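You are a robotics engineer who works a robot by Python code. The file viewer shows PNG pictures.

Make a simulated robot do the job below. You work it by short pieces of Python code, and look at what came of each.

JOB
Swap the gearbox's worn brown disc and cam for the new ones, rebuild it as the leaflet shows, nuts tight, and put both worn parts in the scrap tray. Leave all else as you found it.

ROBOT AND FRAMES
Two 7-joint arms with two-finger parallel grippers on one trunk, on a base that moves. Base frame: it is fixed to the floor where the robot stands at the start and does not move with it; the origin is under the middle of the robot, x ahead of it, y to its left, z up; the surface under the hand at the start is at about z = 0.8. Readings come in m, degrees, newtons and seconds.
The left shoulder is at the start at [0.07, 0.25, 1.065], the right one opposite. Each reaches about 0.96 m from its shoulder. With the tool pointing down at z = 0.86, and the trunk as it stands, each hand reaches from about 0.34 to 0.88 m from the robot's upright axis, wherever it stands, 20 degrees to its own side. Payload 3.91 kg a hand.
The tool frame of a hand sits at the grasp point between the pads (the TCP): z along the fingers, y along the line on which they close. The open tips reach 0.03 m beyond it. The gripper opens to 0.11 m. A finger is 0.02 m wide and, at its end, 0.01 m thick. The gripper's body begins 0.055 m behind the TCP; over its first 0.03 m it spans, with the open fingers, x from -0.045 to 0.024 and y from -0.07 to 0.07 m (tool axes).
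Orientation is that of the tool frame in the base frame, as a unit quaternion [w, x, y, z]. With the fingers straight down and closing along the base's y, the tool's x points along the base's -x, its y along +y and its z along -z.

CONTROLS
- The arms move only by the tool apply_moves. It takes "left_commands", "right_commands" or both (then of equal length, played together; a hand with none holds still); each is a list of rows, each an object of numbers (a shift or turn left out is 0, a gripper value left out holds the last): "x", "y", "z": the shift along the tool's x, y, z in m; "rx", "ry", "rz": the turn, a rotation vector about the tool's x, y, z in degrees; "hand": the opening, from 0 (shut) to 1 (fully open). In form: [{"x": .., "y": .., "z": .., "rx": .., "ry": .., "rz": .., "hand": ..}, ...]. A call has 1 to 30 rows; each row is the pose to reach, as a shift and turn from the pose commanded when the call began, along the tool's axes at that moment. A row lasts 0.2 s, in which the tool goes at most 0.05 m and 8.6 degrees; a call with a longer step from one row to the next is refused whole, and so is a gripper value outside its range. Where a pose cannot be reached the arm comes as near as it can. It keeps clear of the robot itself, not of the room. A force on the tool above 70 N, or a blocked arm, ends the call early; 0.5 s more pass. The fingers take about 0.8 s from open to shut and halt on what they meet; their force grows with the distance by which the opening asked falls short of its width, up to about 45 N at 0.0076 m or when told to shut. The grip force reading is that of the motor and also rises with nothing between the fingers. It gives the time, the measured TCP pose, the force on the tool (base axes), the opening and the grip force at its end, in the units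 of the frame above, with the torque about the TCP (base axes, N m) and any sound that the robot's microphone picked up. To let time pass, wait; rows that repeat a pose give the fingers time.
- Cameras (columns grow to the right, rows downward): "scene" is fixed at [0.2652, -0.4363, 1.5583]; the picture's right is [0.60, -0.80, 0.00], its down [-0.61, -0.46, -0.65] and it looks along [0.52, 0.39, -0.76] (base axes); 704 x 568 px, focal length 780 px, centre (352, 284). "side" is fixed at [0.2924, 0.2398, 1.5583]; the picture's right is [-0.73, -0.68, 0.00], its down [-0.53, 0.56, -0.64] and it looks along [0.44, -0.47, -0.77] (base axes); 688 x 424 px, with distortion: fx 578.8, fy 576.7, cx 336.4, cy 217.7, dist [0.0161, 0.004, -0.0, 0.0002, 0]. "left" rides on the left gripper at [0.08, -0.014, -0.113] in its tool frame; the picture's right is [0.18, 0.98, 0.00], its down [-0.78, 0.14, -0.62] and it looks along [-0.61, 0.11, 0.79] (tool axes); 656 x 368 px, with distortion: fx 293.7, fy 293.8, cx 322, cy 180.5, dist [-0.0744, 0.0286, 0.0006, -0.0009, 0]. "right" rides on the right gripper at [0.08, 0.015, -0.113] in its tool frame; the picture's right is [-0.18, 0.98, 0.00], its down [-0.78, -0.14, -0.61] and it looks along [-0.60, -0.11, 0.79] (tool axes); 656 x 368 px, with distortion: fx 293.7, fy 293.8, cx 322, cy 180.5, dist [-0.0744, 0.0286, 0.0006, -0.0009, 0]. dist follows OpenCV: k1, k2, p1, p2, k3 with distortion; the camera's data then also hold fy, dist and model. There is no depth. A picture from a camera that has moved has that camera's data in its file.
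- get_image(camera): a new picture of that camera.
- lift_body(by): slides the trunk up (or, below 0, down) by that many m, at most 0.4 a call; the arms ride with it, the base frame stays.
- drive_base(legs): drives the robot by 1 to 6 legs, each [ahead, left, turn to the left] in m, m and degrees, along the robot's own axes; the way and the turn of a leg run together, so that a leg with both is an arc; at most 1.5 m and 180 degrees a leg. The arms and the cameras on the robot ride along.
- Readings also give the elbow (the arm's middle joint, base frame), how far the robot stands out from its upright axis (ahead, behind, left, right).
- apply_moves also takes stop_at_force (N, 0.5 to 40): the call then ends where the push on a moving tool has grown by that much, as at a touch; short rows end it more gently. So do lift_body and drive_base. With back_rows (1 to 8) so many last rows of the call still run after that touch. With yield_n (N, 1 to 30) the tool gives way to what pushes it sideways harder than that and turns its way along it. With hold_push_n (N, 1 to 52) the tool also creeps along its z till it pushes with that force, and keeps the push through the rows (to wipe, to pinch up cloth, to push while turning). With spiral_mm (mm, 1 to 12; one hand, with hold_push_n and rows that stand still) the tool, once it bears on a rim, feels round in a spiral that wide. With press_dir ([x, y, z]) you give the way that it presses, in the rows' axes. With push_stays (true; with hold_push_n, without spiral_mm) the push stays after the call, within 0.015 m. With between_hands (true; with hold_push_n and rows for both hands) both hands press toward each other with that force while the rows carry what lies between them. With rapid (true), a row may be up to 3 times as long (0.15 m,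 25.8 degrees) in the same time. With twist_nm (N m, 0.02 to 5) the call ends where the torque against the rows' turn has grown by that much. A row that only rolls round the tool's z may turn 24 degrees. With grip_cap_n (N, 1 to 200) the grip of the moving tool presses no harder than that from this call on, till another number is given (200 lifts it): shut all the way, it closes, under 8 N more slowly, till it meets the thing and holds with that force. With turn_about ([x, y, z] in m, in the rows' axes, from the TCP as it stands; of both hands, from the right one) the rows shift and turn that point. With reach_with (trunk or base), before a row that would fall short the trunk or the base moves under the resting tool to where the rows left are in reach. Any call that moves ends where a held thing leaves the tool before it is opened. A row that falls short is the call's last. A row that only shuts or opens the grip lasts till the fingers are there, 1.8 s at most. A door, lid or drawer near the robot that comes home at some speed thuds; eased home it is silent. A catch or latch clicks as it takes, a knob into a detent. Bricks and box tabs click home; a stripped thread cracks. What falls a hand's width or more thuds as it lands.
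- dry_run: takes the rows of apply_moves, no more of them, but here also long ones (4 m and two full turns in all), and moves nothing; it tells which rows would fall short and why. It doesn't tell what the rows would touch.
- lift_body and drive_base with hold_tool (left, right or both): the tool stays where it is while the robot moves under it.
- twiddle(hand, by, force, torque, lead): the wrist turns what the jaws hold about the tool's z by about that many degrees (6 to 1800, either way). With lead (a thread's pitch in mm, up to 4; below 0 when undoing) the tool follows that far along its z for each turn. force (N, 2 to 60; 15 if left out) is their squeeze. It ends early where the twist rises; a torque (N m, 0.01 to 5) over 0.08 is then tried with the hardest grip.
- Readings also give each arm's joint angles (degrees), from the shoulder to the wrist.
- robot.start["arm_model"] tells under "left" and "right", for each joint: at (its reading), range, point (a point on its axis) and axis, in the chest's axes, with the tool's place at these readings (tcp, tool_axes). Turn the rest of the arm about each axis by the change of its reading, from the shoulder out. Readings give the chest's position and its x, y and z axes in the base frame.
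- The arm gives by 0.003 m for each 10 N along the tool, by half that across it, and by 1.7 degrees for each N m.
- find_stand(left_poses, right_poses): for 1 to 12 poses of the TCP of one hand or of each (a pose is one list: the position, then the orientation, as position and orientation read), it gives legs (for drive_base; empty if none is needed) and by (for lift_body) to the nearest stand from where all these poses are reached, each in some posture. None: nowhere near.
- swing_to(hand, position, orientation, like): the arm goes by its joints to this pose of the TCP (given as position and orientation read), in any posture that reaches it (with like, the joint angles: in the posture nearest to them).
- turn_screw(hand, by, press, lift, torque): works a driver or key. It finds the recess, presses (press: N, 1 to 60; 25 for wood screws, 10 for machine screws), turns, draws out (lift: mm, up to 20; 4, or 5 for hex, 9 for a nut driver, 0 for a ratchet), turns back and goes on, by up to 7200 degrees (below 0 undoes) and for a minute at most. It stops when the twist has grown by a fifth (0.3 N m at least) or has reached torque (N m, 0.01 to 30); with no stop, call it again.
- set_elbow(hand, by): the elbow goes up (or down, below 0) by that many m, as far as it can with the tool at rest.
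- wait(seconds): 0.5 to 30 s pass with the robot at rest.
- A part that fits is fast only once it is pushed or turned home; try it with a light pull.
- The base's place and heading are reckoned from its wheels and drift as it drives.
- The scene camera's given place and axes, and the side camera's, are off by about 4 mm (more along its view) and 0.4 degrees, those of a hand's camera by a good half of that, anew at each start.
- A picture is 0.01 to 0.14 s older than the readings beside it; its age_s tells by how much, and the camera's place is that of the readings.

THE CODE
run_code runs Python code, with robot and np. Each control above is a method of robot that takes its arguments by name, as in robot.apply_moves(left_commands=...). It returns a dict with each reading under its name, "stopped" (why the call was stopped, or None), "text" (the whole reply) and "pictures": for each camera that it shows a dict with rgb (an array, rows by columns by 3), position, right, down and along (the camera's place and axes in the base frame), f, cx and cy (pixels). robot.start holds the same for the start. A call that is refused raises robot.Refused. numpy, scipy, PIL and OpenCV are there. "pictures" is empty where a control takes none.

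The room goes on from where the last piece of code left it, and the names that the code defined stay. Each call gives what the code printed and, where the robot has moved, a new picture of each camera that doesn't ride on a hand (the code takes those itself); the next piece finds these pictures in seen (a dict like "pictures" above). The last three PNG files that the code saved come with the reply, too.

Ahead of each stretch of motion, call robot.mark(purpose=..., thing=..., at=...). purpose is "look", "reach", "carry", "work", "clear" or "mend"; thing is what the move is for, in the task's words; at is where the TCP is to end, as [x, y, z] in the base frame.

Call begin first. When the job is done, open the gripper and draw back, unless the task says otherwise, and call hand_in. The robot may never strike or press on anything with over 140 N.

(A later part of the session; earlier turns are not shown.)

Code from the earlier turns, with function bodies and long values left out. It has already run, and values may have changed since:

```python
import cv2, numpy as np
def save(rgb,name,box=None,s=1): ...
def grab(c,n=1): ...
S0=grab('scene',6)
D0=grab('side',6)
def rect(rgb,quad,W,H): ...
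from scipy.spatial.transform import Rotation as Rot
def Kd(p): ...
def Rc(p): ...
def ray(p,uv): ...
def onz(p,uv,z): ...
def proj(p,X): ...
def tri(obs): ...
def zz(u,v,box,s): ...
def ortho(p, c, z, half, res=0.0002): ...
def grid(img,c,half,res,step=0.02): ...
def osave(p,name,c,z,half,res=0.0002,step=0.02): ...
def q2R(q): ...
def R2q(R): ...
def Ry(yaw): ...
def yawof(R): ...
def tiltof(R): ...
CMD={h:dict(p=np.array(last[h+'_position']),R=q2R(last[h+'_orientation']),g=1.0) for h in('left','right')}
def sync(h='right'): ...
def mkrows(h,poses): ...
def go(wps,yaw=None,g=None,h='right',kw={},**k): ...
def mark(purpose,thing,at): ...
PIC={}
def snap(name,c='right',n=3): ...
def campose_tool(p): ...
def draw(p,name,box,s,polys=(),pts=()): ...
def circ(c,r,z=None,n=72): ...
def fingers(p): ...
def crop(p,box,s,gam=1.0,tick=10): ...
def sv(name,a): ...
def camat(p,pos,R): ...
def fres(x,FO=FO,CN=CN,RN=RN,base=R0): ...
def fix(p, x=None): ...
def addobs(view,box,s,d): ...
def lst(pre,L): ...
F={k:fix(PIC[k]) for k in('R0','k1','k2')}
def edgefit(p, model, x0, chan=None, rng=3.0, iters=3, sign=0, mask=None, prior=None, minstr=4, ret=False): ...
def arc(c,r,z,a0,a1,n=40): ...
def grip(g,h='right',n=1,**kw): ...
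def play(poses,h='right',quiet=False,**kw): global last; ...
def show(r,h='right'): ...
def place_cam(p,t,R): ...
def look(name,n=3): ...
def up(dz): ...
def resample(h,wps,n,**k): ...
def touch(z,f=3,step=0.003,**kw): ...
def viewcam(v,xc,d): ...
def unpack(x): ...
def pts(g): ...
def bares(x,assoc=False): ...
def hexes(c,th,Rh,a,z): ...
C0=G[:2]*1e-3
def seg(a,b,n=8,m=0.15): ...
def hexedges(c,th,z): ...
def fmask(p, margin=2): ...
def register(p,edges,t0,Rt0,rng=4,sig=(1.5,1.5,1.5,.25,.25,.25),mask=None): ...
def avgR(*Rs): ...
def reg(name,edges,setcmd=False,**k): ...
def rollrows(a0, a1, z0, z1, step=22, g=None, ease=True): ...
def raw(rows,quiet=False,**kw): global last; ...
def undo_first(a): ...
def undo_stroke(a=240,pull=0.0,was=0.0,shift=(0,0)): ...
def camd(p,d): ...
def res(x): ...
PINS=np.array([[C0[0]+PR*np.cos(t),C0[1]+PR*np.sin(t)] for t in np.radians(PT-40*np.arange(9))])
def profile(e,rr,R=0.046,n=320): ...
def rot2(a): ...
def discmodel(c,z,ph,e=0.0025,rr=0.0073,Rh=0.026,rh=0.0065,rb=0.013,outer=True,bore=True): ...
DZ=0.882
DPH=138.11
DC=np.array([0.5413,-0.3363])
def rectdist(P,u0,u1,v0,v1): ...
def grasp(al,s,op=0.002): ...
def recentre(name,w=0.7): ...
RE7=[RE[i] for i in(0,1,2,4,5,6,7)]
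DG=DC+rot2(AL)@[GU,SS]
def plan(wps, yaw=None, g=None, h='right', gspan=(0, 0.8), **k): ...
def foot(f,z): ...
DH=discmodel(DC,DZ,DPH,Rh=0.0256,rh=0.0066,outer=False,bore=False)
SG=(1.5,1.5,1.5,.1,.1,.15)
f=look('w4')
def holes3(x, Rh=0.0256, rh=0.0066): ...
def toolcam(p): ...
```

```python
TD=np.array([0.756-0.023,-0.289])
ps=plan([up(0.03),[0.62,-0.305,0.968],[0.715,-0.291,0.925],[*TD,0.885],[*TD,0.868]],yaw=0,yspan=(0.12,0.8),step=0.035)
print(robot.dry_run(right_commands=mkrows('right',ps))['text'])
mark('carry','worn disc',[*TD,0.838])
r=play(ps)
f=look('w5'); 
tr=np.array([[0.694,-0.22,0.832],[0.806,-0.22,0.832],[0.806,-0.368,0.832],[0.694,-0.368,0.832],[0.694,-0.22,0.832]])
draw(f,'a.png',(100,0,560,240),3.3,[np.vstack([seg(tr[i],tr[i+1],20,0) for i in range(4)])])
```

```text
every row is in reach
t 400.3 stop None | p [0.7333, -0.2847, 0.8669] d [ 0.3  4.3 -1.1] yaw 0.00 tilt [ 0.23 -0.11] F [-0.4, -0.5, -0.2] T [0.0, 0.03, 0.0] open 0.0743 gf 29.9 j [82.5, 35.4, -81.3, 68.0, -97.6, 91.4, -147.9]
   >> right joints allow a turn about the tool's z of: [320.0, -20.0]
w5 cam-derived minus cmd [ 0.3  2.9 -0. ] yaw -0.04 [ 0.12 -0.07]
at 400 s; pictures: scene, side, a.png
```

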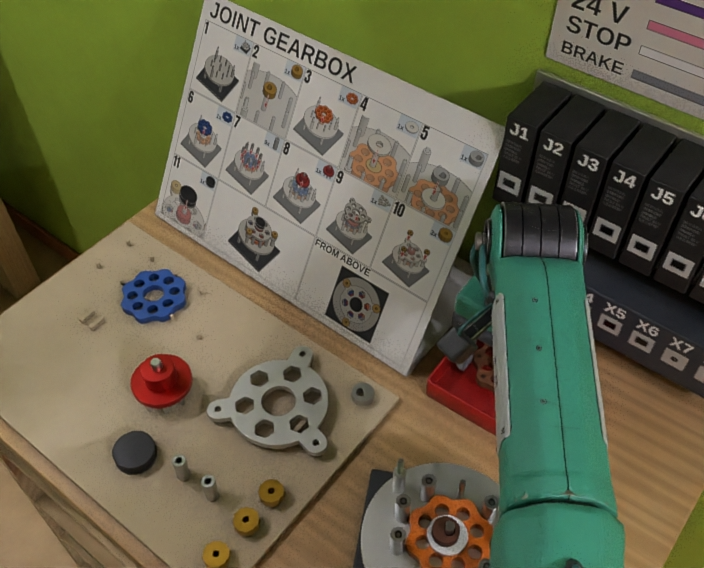

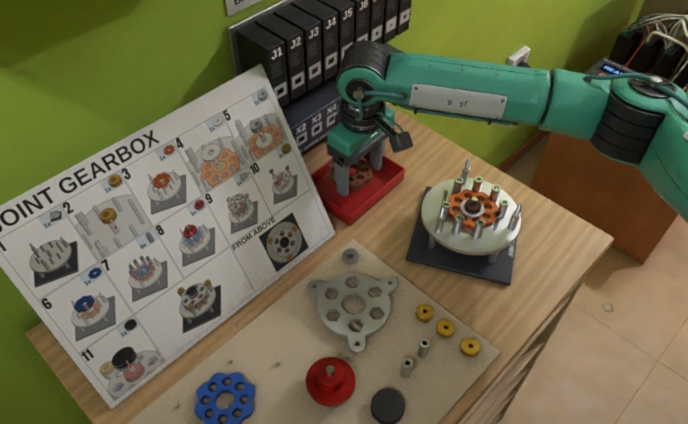

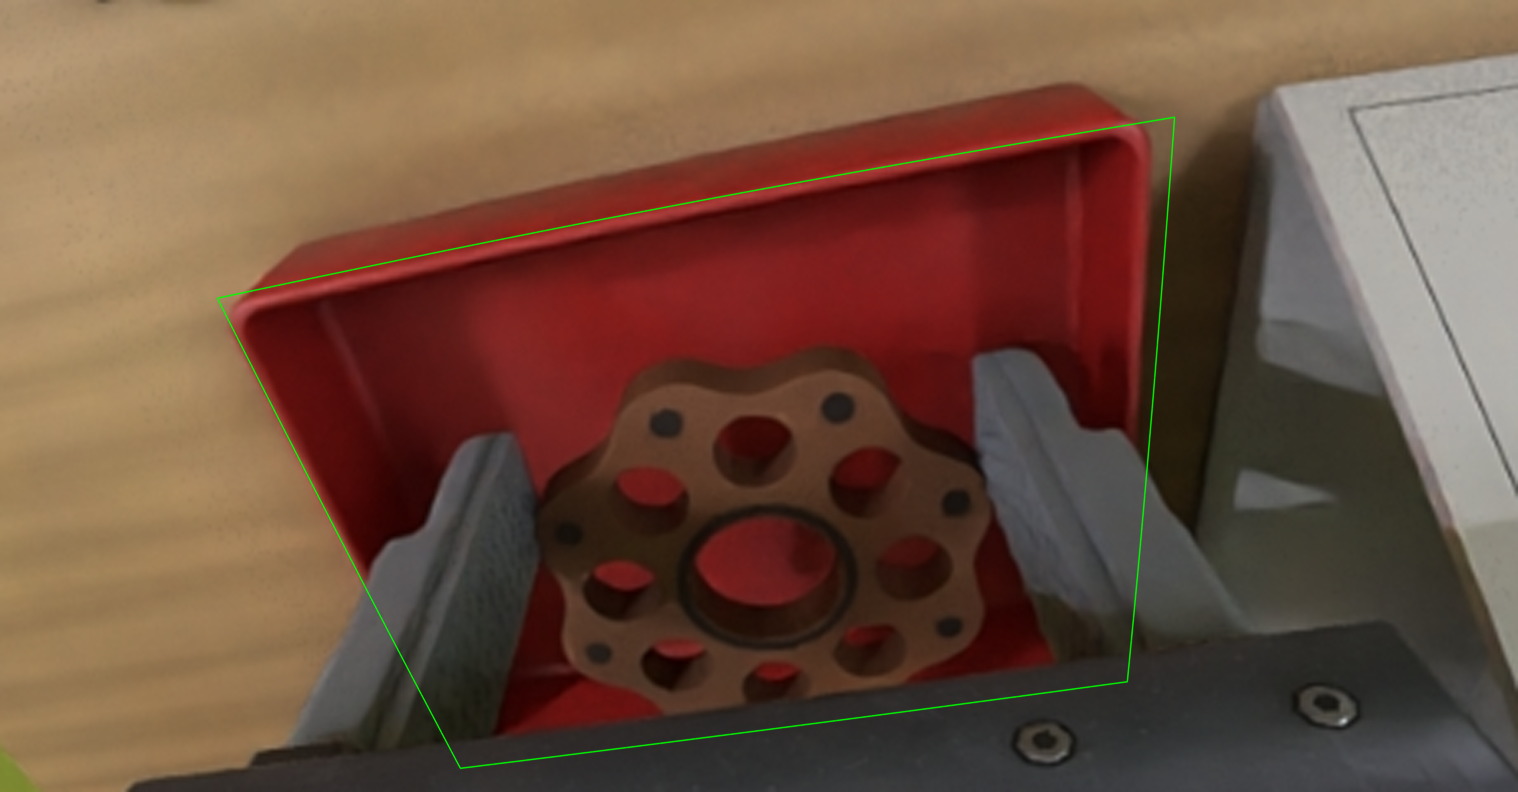

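```python
go([[TD[0]-0.001,TD[1]-0.001,0.847]],step=0.012)
r=touch(0.83,f=3); print(CMD['right']['p'])
mark('clear','worn disc',up(0.04))
grip(0.745)
f=look('w6'); draw(f,'a.png',(100,0,560,240),3.3)
S4=grab('scene',4); D5=grab('side',4)
sv('b.png',crop(S4,(380,460,520,568),9,0.8)); sv('c.png',crop(D5,(430,165,520,245),12,0.8))
```

```text
t 401.1 stop None | p [0.7321, -0.287, 0.8461] d [ 0.1  3.  -0.9] yaw 0.00 tilt [ 0.23 -0.11] F [1.0, -0.7, 0.8] T [-0.04, 0.02, 0.0] open 0.0743 gf 30.3 j [80.9, 35.5, -81.8, 68.0, -98.2, 89.6, -148.1]
   >> right joints allow a turn about the tool's z of: [320.0, -20.0]
t 402.9 stop stopped in row 6 (right hand): the force on the tool changed by as much as was asked; the commanded pose now lies on the row's line, as far along as the tool got | p [0.7338, -0.2876, 0.8338] d [ 1.8  2.4 -0.8] yaw 0.00 tilt [ 0.23 -0.11] F [-0.2, -0.5, -0.6] T [-0.01, -0.01, 0.0] open 0.0742 gf 29.4 j [80.1, 35.3, -82.0, 67.4, -98.6, 88.6, -148.4]
   >> right joints allow a turn about the tool's z of: [320.0, -20.0] / stopped in row 6 (right hand): the force on the tool changed by as much as was asked; the commanded pose now lies on the row's line, as far along as the tool got
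[ 0.732  -0.29    0.8346]
t 403.6 stop None | p [0.7339, -0.2878, 0.8338] d [ 1.9  2.2 -0.8] yaw 0.00 tilt [ 0.23 -0.11] F [0.0, 0.5, -0.2] T [-0.01, 0.03, -0.03] open 0.0823 gf 0.0 j [80.1, 35.2, -82.0, 67.3, -98.6, 88.7, -148.5]
   >> right joints allow a turn about the tool's z of: [320.0, -20.0]
w6 cam-derived minus cmd [0.6 0.3 1.7] yaw 0.04 [ 0.15 -0.12]
at 404 s; pictures: scene, side, a.png, b.png, c.png
```

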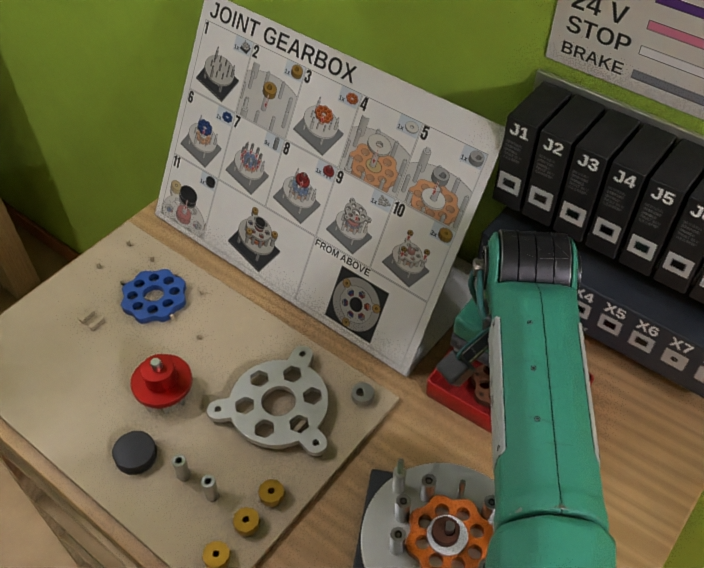

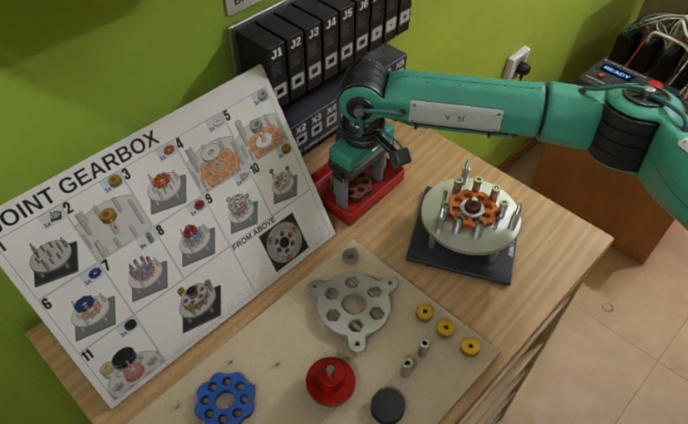

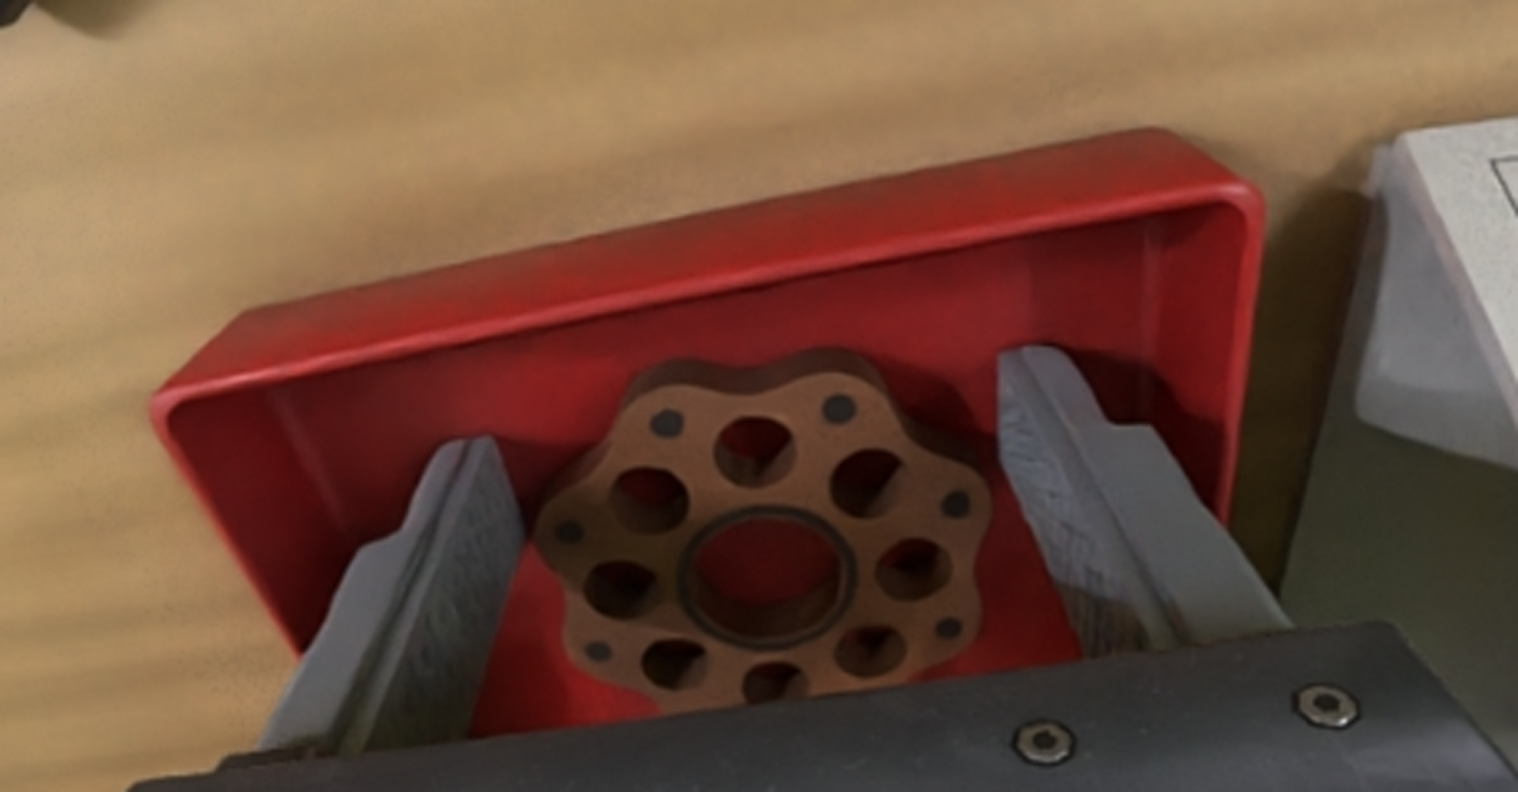

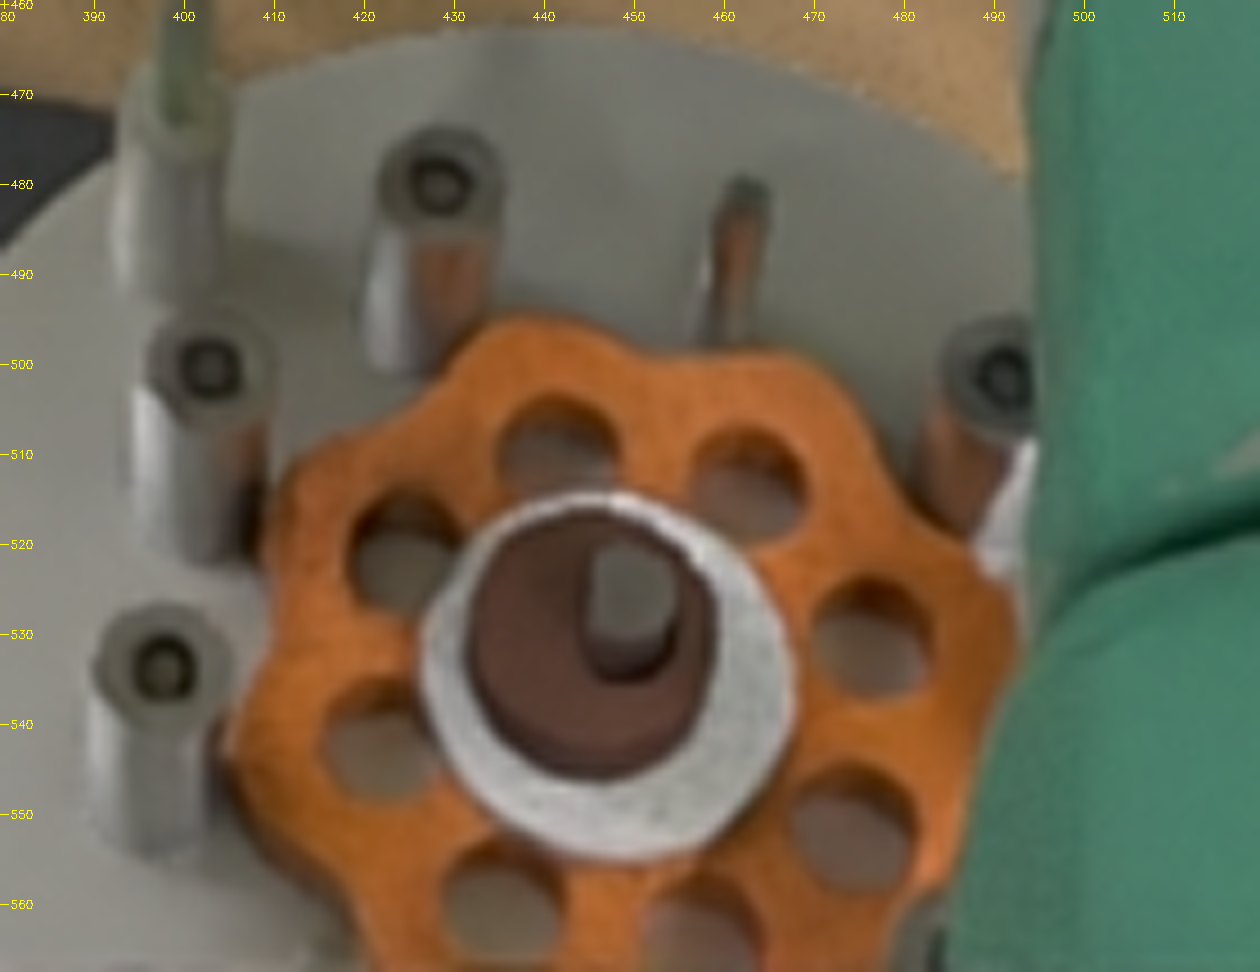

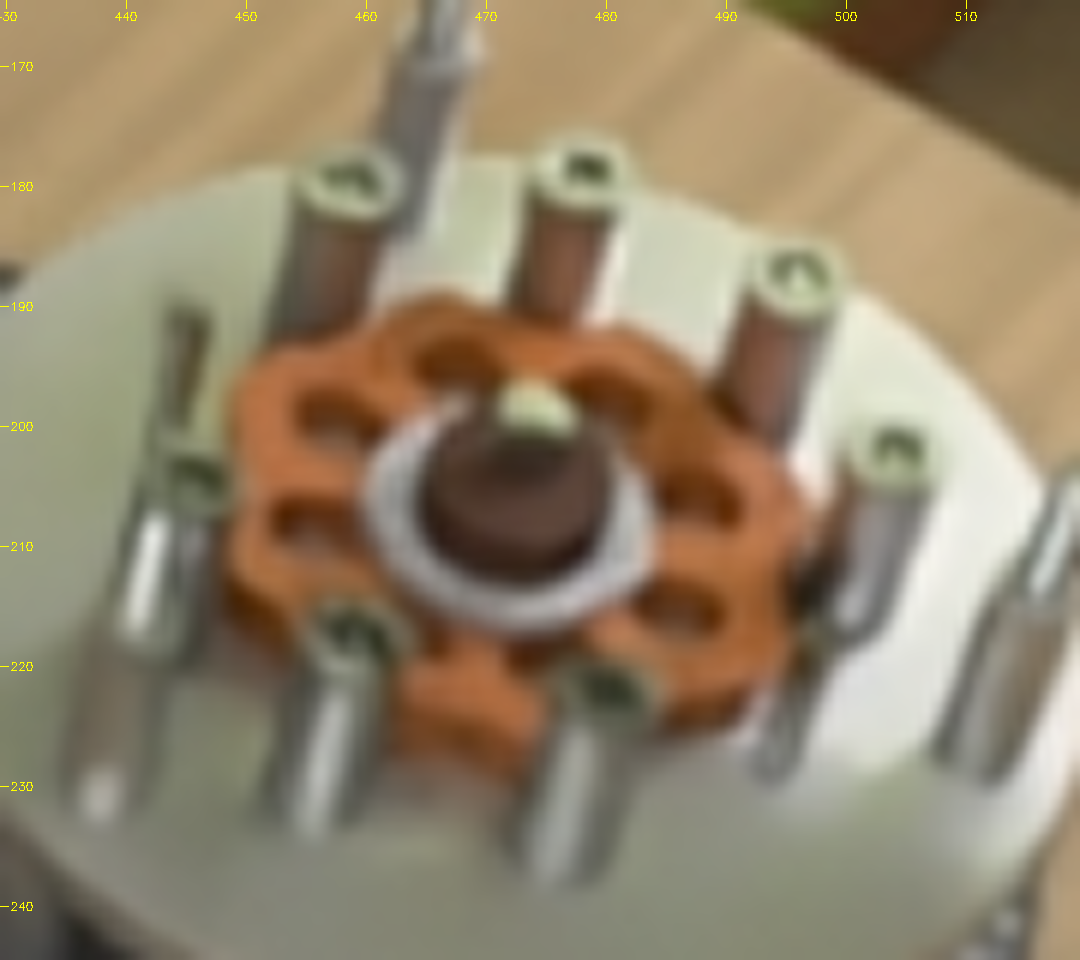

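```python
cc=(0.646,-0.161)
S5=grab('scene',8)
ims=[grid(ortho(v,cc,0.8155,0.025,0.00008),cc,0.025,0.00008,0.01) for v in(F['n5'],place_cam(PIC['k2'],PIC['k2']['cp'],PIC['k2']['cR']),S5,D5)]
sv('a.png',np.vstack([np.hstack(ims[:2]),np.hstack(ims[2:])]))
ims=[grid(ortho(F[v],C0,0.8925,0.0125,0.00004),C0,0.0125,0.00004,0.005) for v in('d1','o1','o2','w2')]
sv('b.png',np.vstack([np.hstack(ims[:2]),np.hstack(ims[2:])]))
```

```text
at 404 s; pictures: a.png, b.png
```

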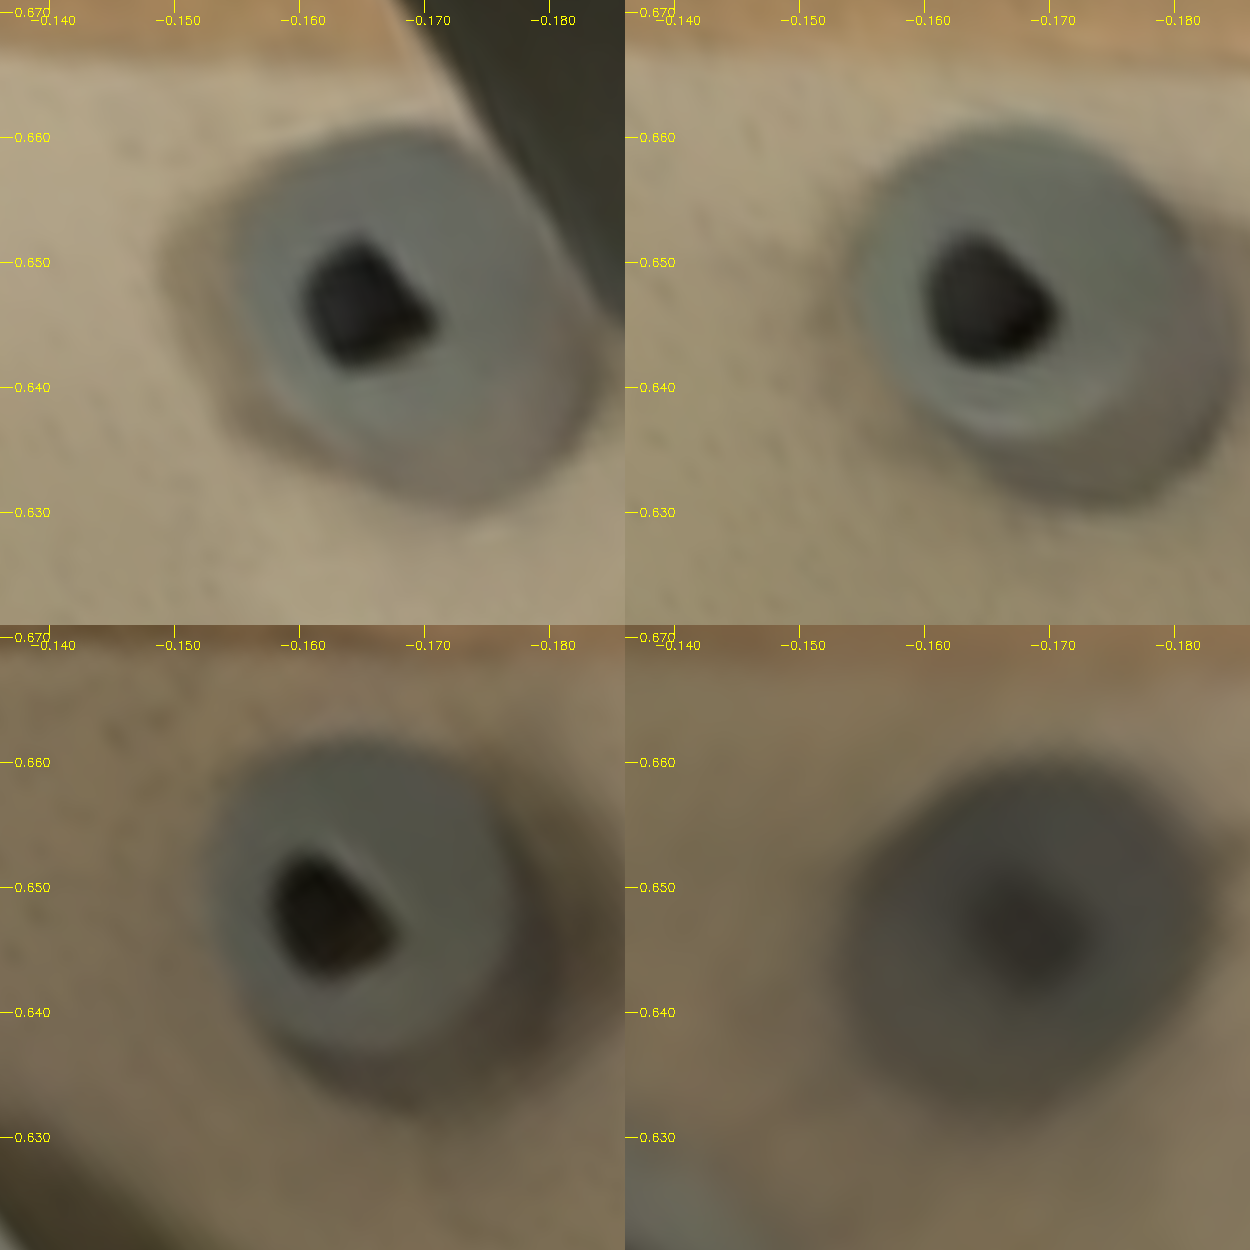

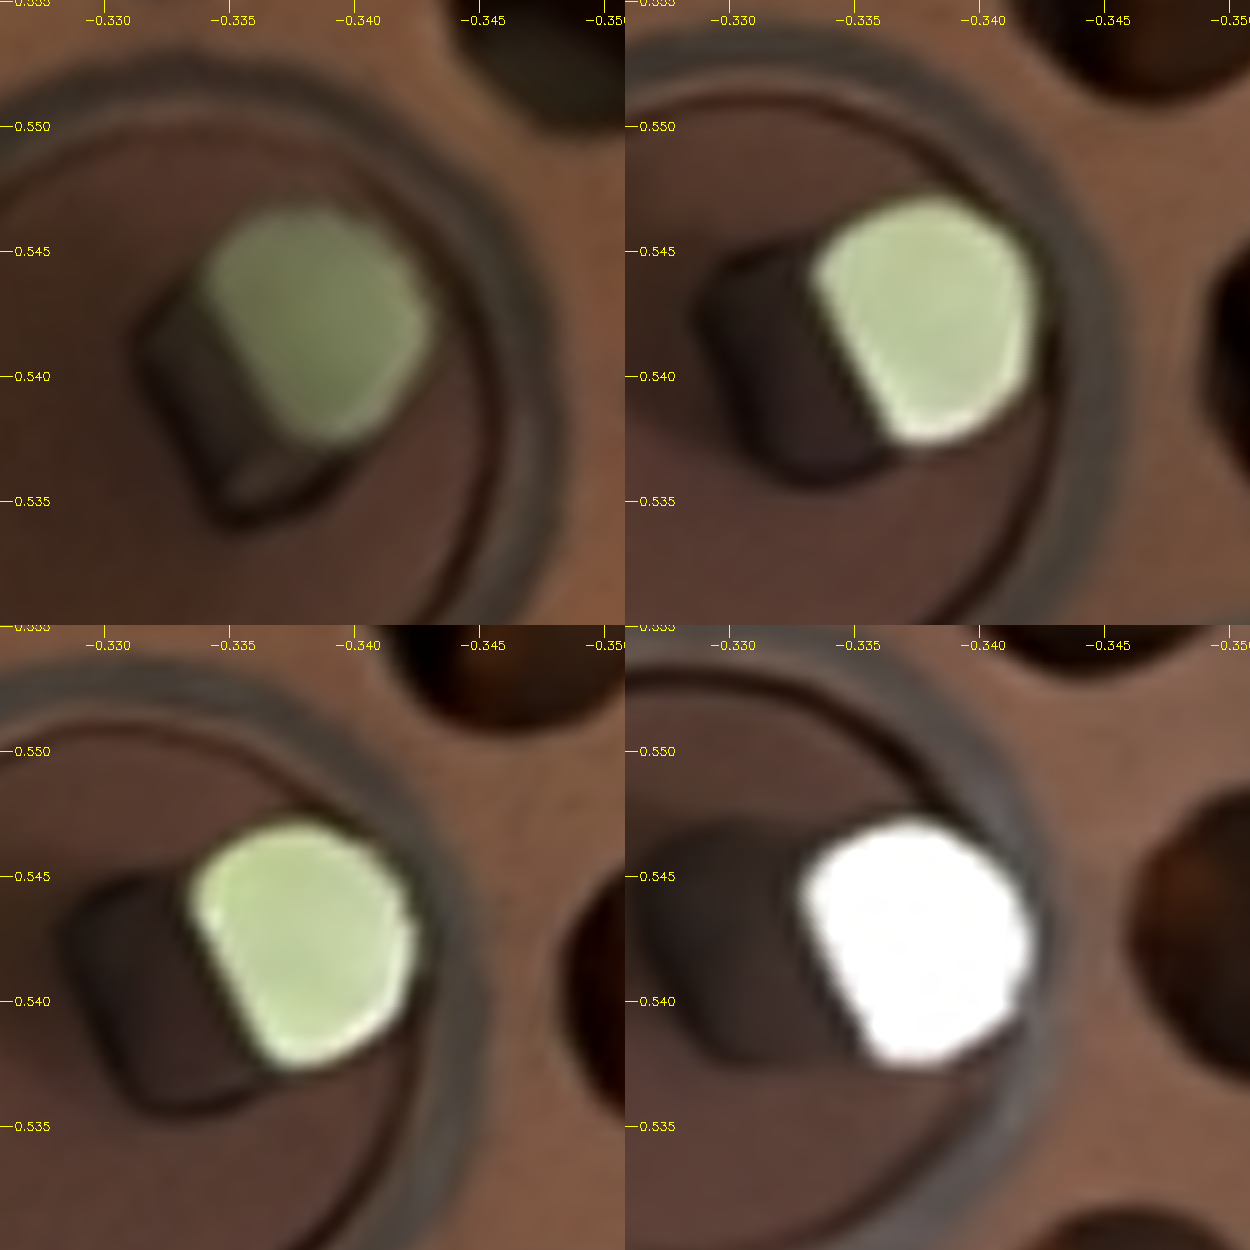

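```python
mark('reach','worn cam',[*DC,0.905])
ps=plan([up(0.045),[0.69,-0.298,0.945],[0.58,-0.33,0.962],[*DC,0.945],[*DC,0.926]],yaw=26,g=0.36,gspan=(0.3,1),yspan=(0.3,0.9),step=0.04)
print(robot.dry_run(right_commands=mkrows('right',ps))['text'])
r=play(ps)
f=look('m1',5); f=reg('m1',RE7,sig=SG)
draw(f,'a.png',(190,0,470,230),5,RE7)
osave(f,'b.png',C0,0.869,0.06,0.0001,0.01)
```

```text
every row is in reach
t 406.6 stop None | p [0.5425, -0.3332, 0.9246] d [ 1.2  3.1 -1.4] yaw 26.02 tilt [ 0.27 -0.17] F [-0.9, -0.6, -0.8] T [0.0, 0.05, 0.01] open 0.0393 gf 0.1 j [82.5, 61.5, -76.9, 109.9, -91.5, 97.2, -158.1]
   >> right joints allow a turn about the tool's z of: [330.0, -10.0]
m1 cam-derived minus cmd [-0.2  1.2 -1.4] yaw 26.08 [ 0.19 -0.12]
register: dev [-0.75 -0.34  2.34  0.01  0.07 -0.04] (105, 175, 0.2)
m1 registered minus cmd [-0.67  0.77  1.68] yaw 25.96 tilt [-0.07  0.01]
at 407 s; pictures: scene, side, a.png, b.png
```

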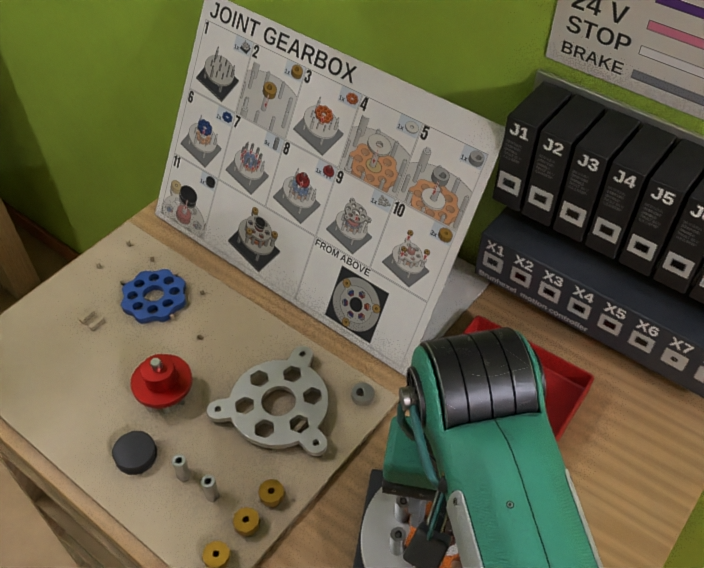

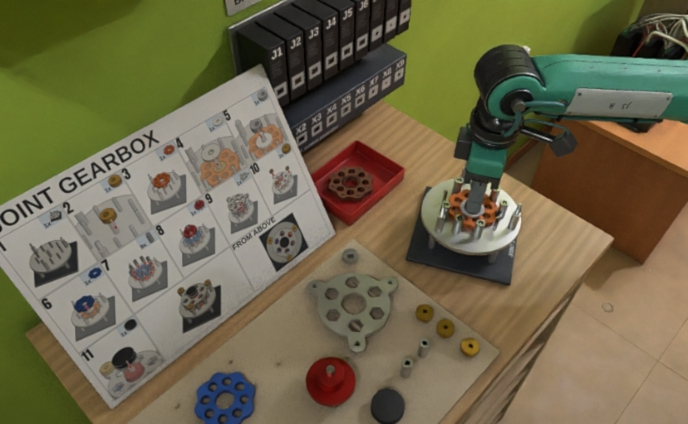

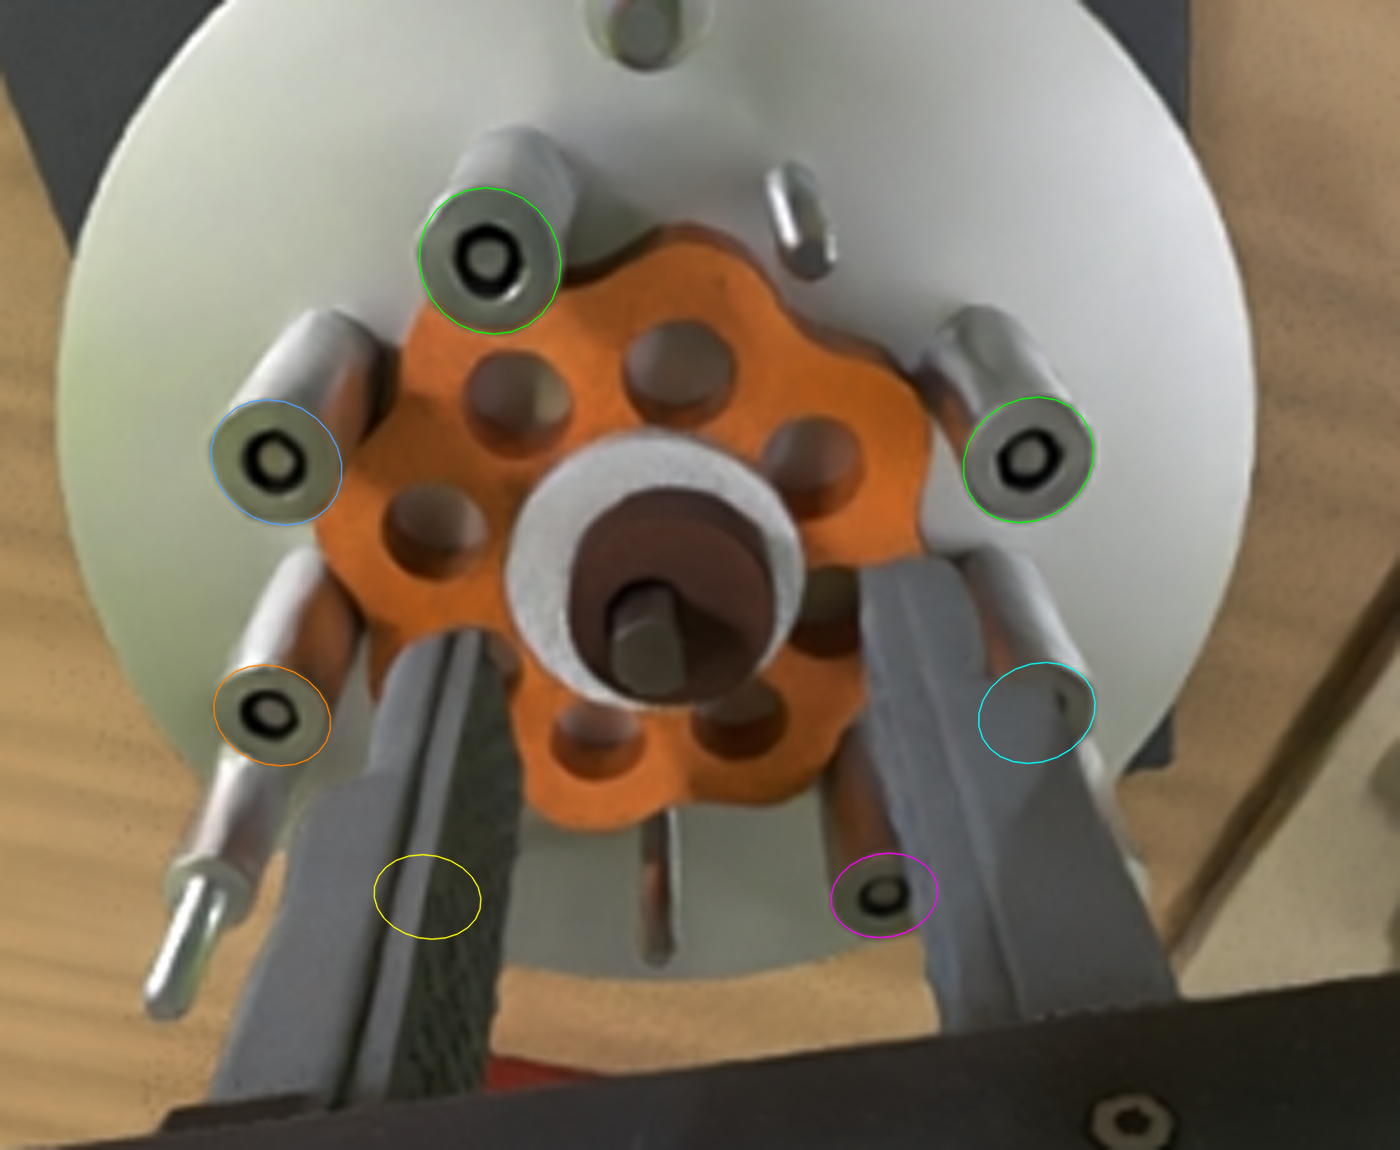

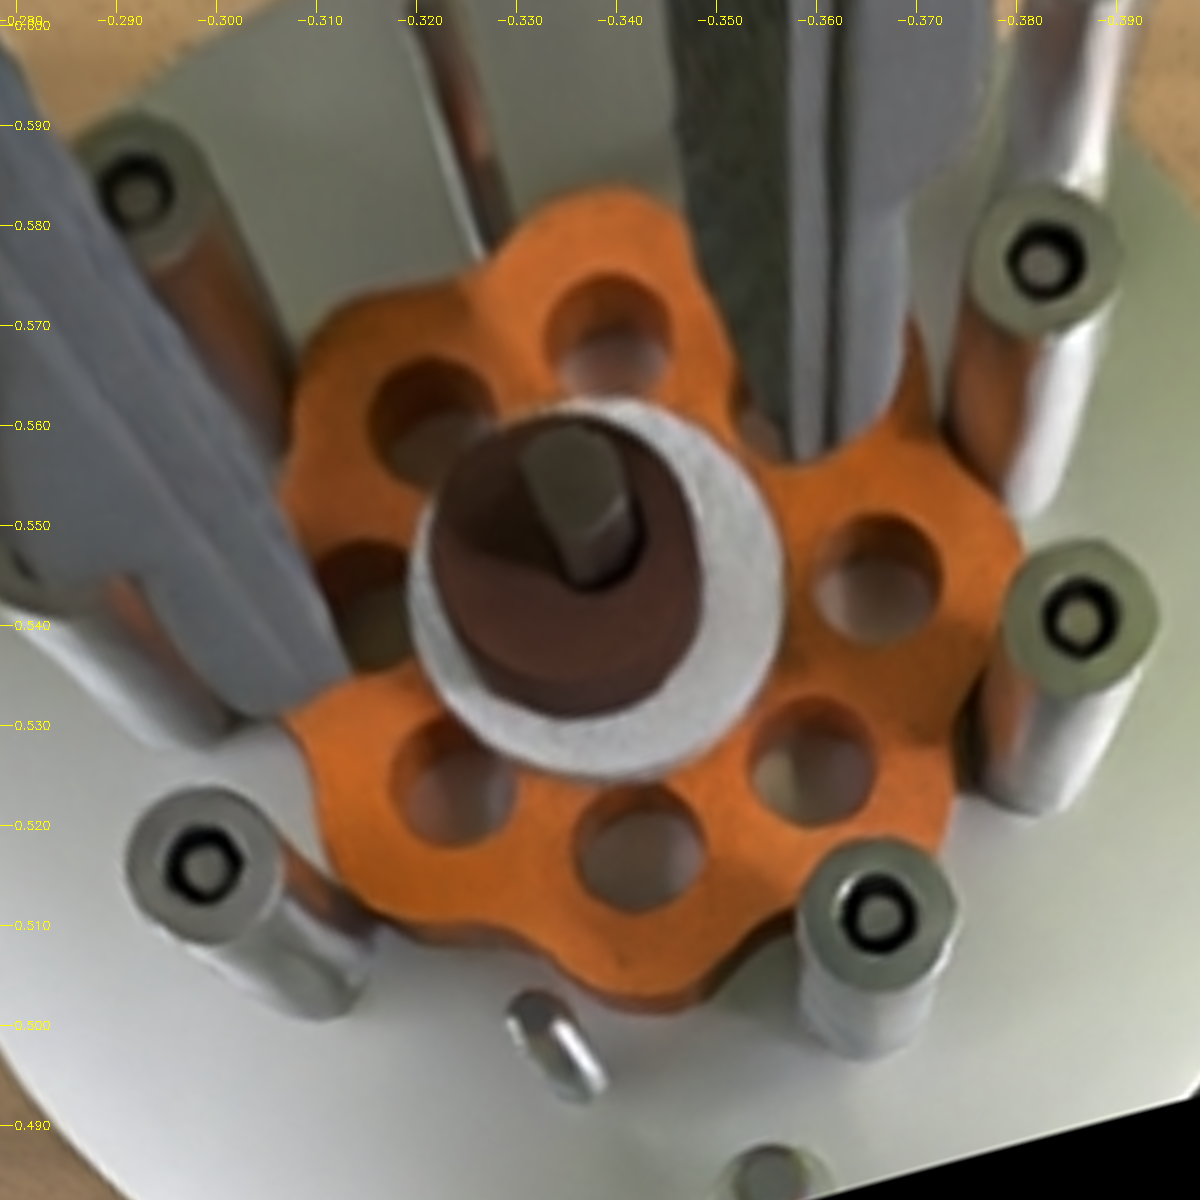

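```python
f=F['m1']; fm=fmask(PIC['m1'])
def ohs(c,z,ph,a0=-70,a1=70):
    # outer arcs of the orange disc's holes (the spacer hides their inner edge)
    return [arc(np.array(c)+rot2(ph+45*k)@[0.0256,0],0.0066,z,ph+45*k-115,ph+45*k+115,16) for k in range(8)]
x,i=edgefit(f,lambda y:ohs(y[:2],y[3],y[2]),[0.5437,-0.3405,138.1,0.869],rng=2.5,mask=fm); print('orange',x,i,(x[:2]-C0)*1e3)
OC,OPH,OZ=x[:2].copy(),x[2],x[3]
print('spacer',edgefit(f,lambda y:[arc(C0,y[0],y[1],-150,-20),arc(C0,y[0],y[1],90,130)],[0.018,0.871],rng=2.5,mask=fm))
x,i=edgefit(f,lambda y:[arc(y[:2],y[2],0.882,-85,135)],[*DC,0.0127],rng=2,mask=fm); print('cam',x,i,(x[:2]-C0)*1e3)
MC=x[:2].copy(); MC=(MC+DC)/2
recentre('m1',0.8)
r=go([[*MC,0.918],[*MC,0.9045]],g=0.32,gspan=(0,1),step=0.006,kw=dict(stop_at_force=4))
grip(0.0,grip_cap_n=25)
f=look('m2'); f=reg('m2',RE7,sig=SG); draw(f,'a.png',(190,0,470,230),4)
TC=np.array([0.735,-0.347])
mark('carry','worn cam',[*TC,0.835])
r=go([up(0.024)],step=0.004,kw=dict(stop_at_force=20))
f=look('m3'); f=reg('m3',RE7,sig=SG); draw(f,'b.png',(190,0,470,230),4)
```

```text
orange [  0.5435  -0.3405 138.1903   0.8683] (103, 128, 0.11) [ 0.9767 -2.207 ]
spacer (array([0.0186, 0.8713]), (80, 80, 0.11))
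cam [ 0.5413 -0.3365  0.0126] (40, 40, 0.13) [-1.2835  1.8012]
t 408.1 stop None | p [0.5417, -0.3361, 0.9014] d [ 0.4  0.3 -3.1] yaw 26.02 tilt [ 0.16 -0.2 ] F [1.3, -0.3, 0.1] T [0.02, 0.01, 0.01] open 0.0351 gf 0.1 j [80.4, 61.7, -77.7, 109.8, -93.4, 94.9, -158.6]
   >> right joints allow a turn about the tool's z of: [330.0, -10.0]
t 408.8 stop None | p [0.5423, -0.3352, 0.9023] d [ 1.   1.2 -2.2] yaw 26.13 tilt [0.11 0.03] F [-1.1, 2.0, -0.8] T [0.04, 0.04, -0.01] open 0.0241 gf 16.4 j [80.4, 61.7, -77.7, 109.8, -93.2, 95.0, -158.6]
   >> right joints allow a turn about the tool's z of: [330.0, -10.0]
m2 cam-derived minus cmd [ 1.3  0.3 -3.1] yaw 26.17 [-0.03 -0.14]
register: dev [-0.95 -0.86  1.43 -0.    0.46 -0.01] (111, 175, 0.27)
m2 registered minus cmd [-0.45 -0.64 -0.06] yaw 25.99 tilt [-0.46 -0.  ]
t 410.8 stop None | p [0.5421, -0.336, 0.9251] d [ 0.8  0.4 -3.4] yaw 25.90 tilt [-0.06 -0.25] F [0.3, -0.1, -0.3] T [-0.03, -0.01, -0.01] open 0.0243 gf 21.6 j [82.2, 61.5, -76.4, 109.5, -91.4, 97.6, -158.6]
   >> right joints allow a turn about the tool's z of: [330.0, -10.0]
m3 cam-derived minus cmd [ 1.  -1.8 -2.6] yaw 26.10 [-0.06 -0.11]
register: dev [-0.32 -1.33  1.26  0.01  0.35 -0.01] (112, 175, 0.21)
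m3 registered minus cmd [ 0.04 -2.09 -0.48] yaw 25.99 tilt [-0.35  0.01]
at 411 s; pictures: scene, side, a.png, b.png
```

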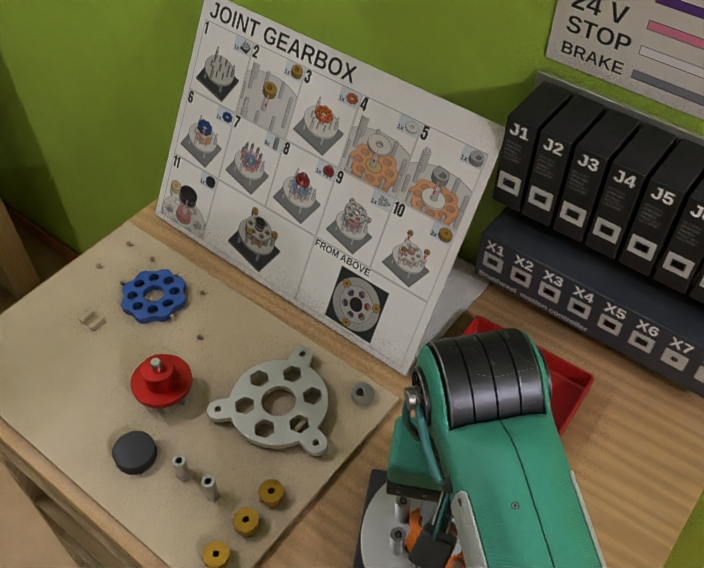

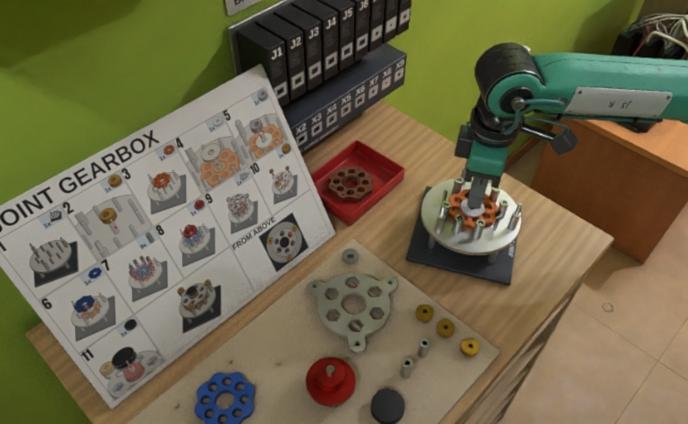

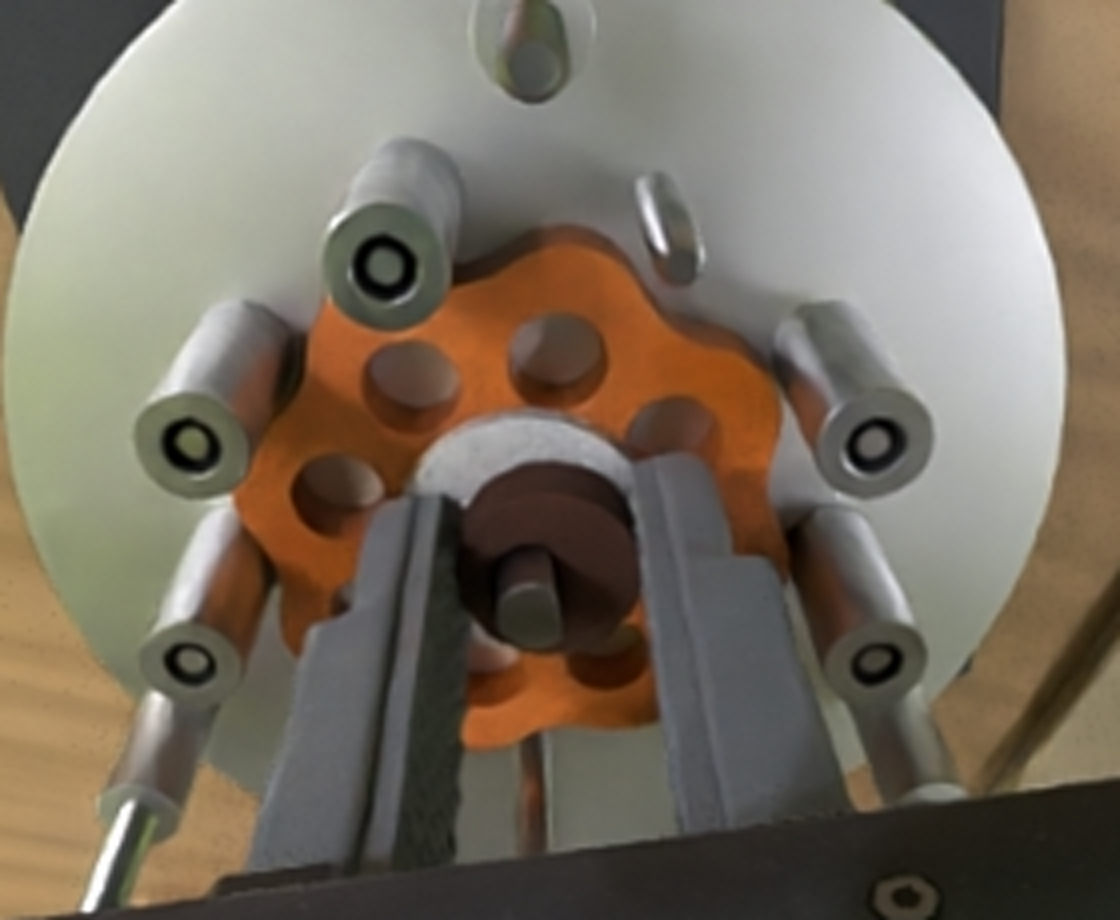

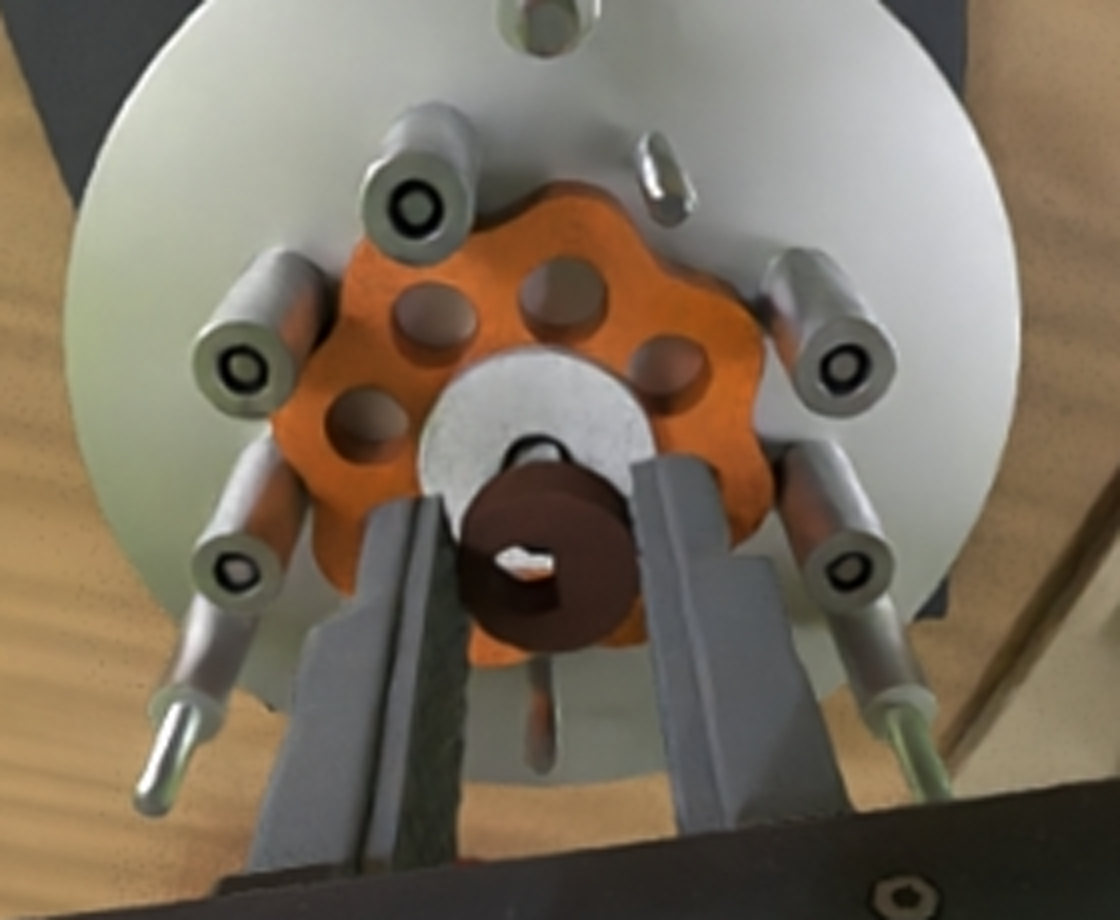

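```python
TC=np.array([0.733,-0.3465])
ps=plan([up(0.028),[0.61,-0.338,0.965],[0.71,-0.345,0.925],[*TC,0.885],[*TC,0.868]],yaw=-90,yspan=(0.08,0.9),step=0.035)
print(robot.dry_run(right_commands=mkrows('right',ps))['text'])
r=play(ps)
f=look('m4')
draw(f,'a.png',(100,0,560,240),3.3,[np.vstack([seg(tr[i],tr[i+1],20,0) for i in range(4)]),circ(TC,0.0126,0.803)]+foot(f,0.805))
```

```text
every row is in reach
t 416.3 stop None | p [0.7352, -0.3453, 0.8667] d [ 2.2  1.2 -1.3] yaw -89.92 tilt [0.32 0.  ] F [0.5, -0.2, -0.5] T [0.01, 0.01, 0.0] open 0.0243 gf 21.2 j [80.9, 39.3, -78.8, 66.0, -98.8, 91.5, -64.4]
   >> right joints allow a turn about the tool's z of: [240.0, -100.0]
m4 cam-derived minus cmd [ 0.5  1.3 -2.2] yaw -89.74 [ 0.22 -0.07]
at 416 s; pictures: scene, side, a.png
```

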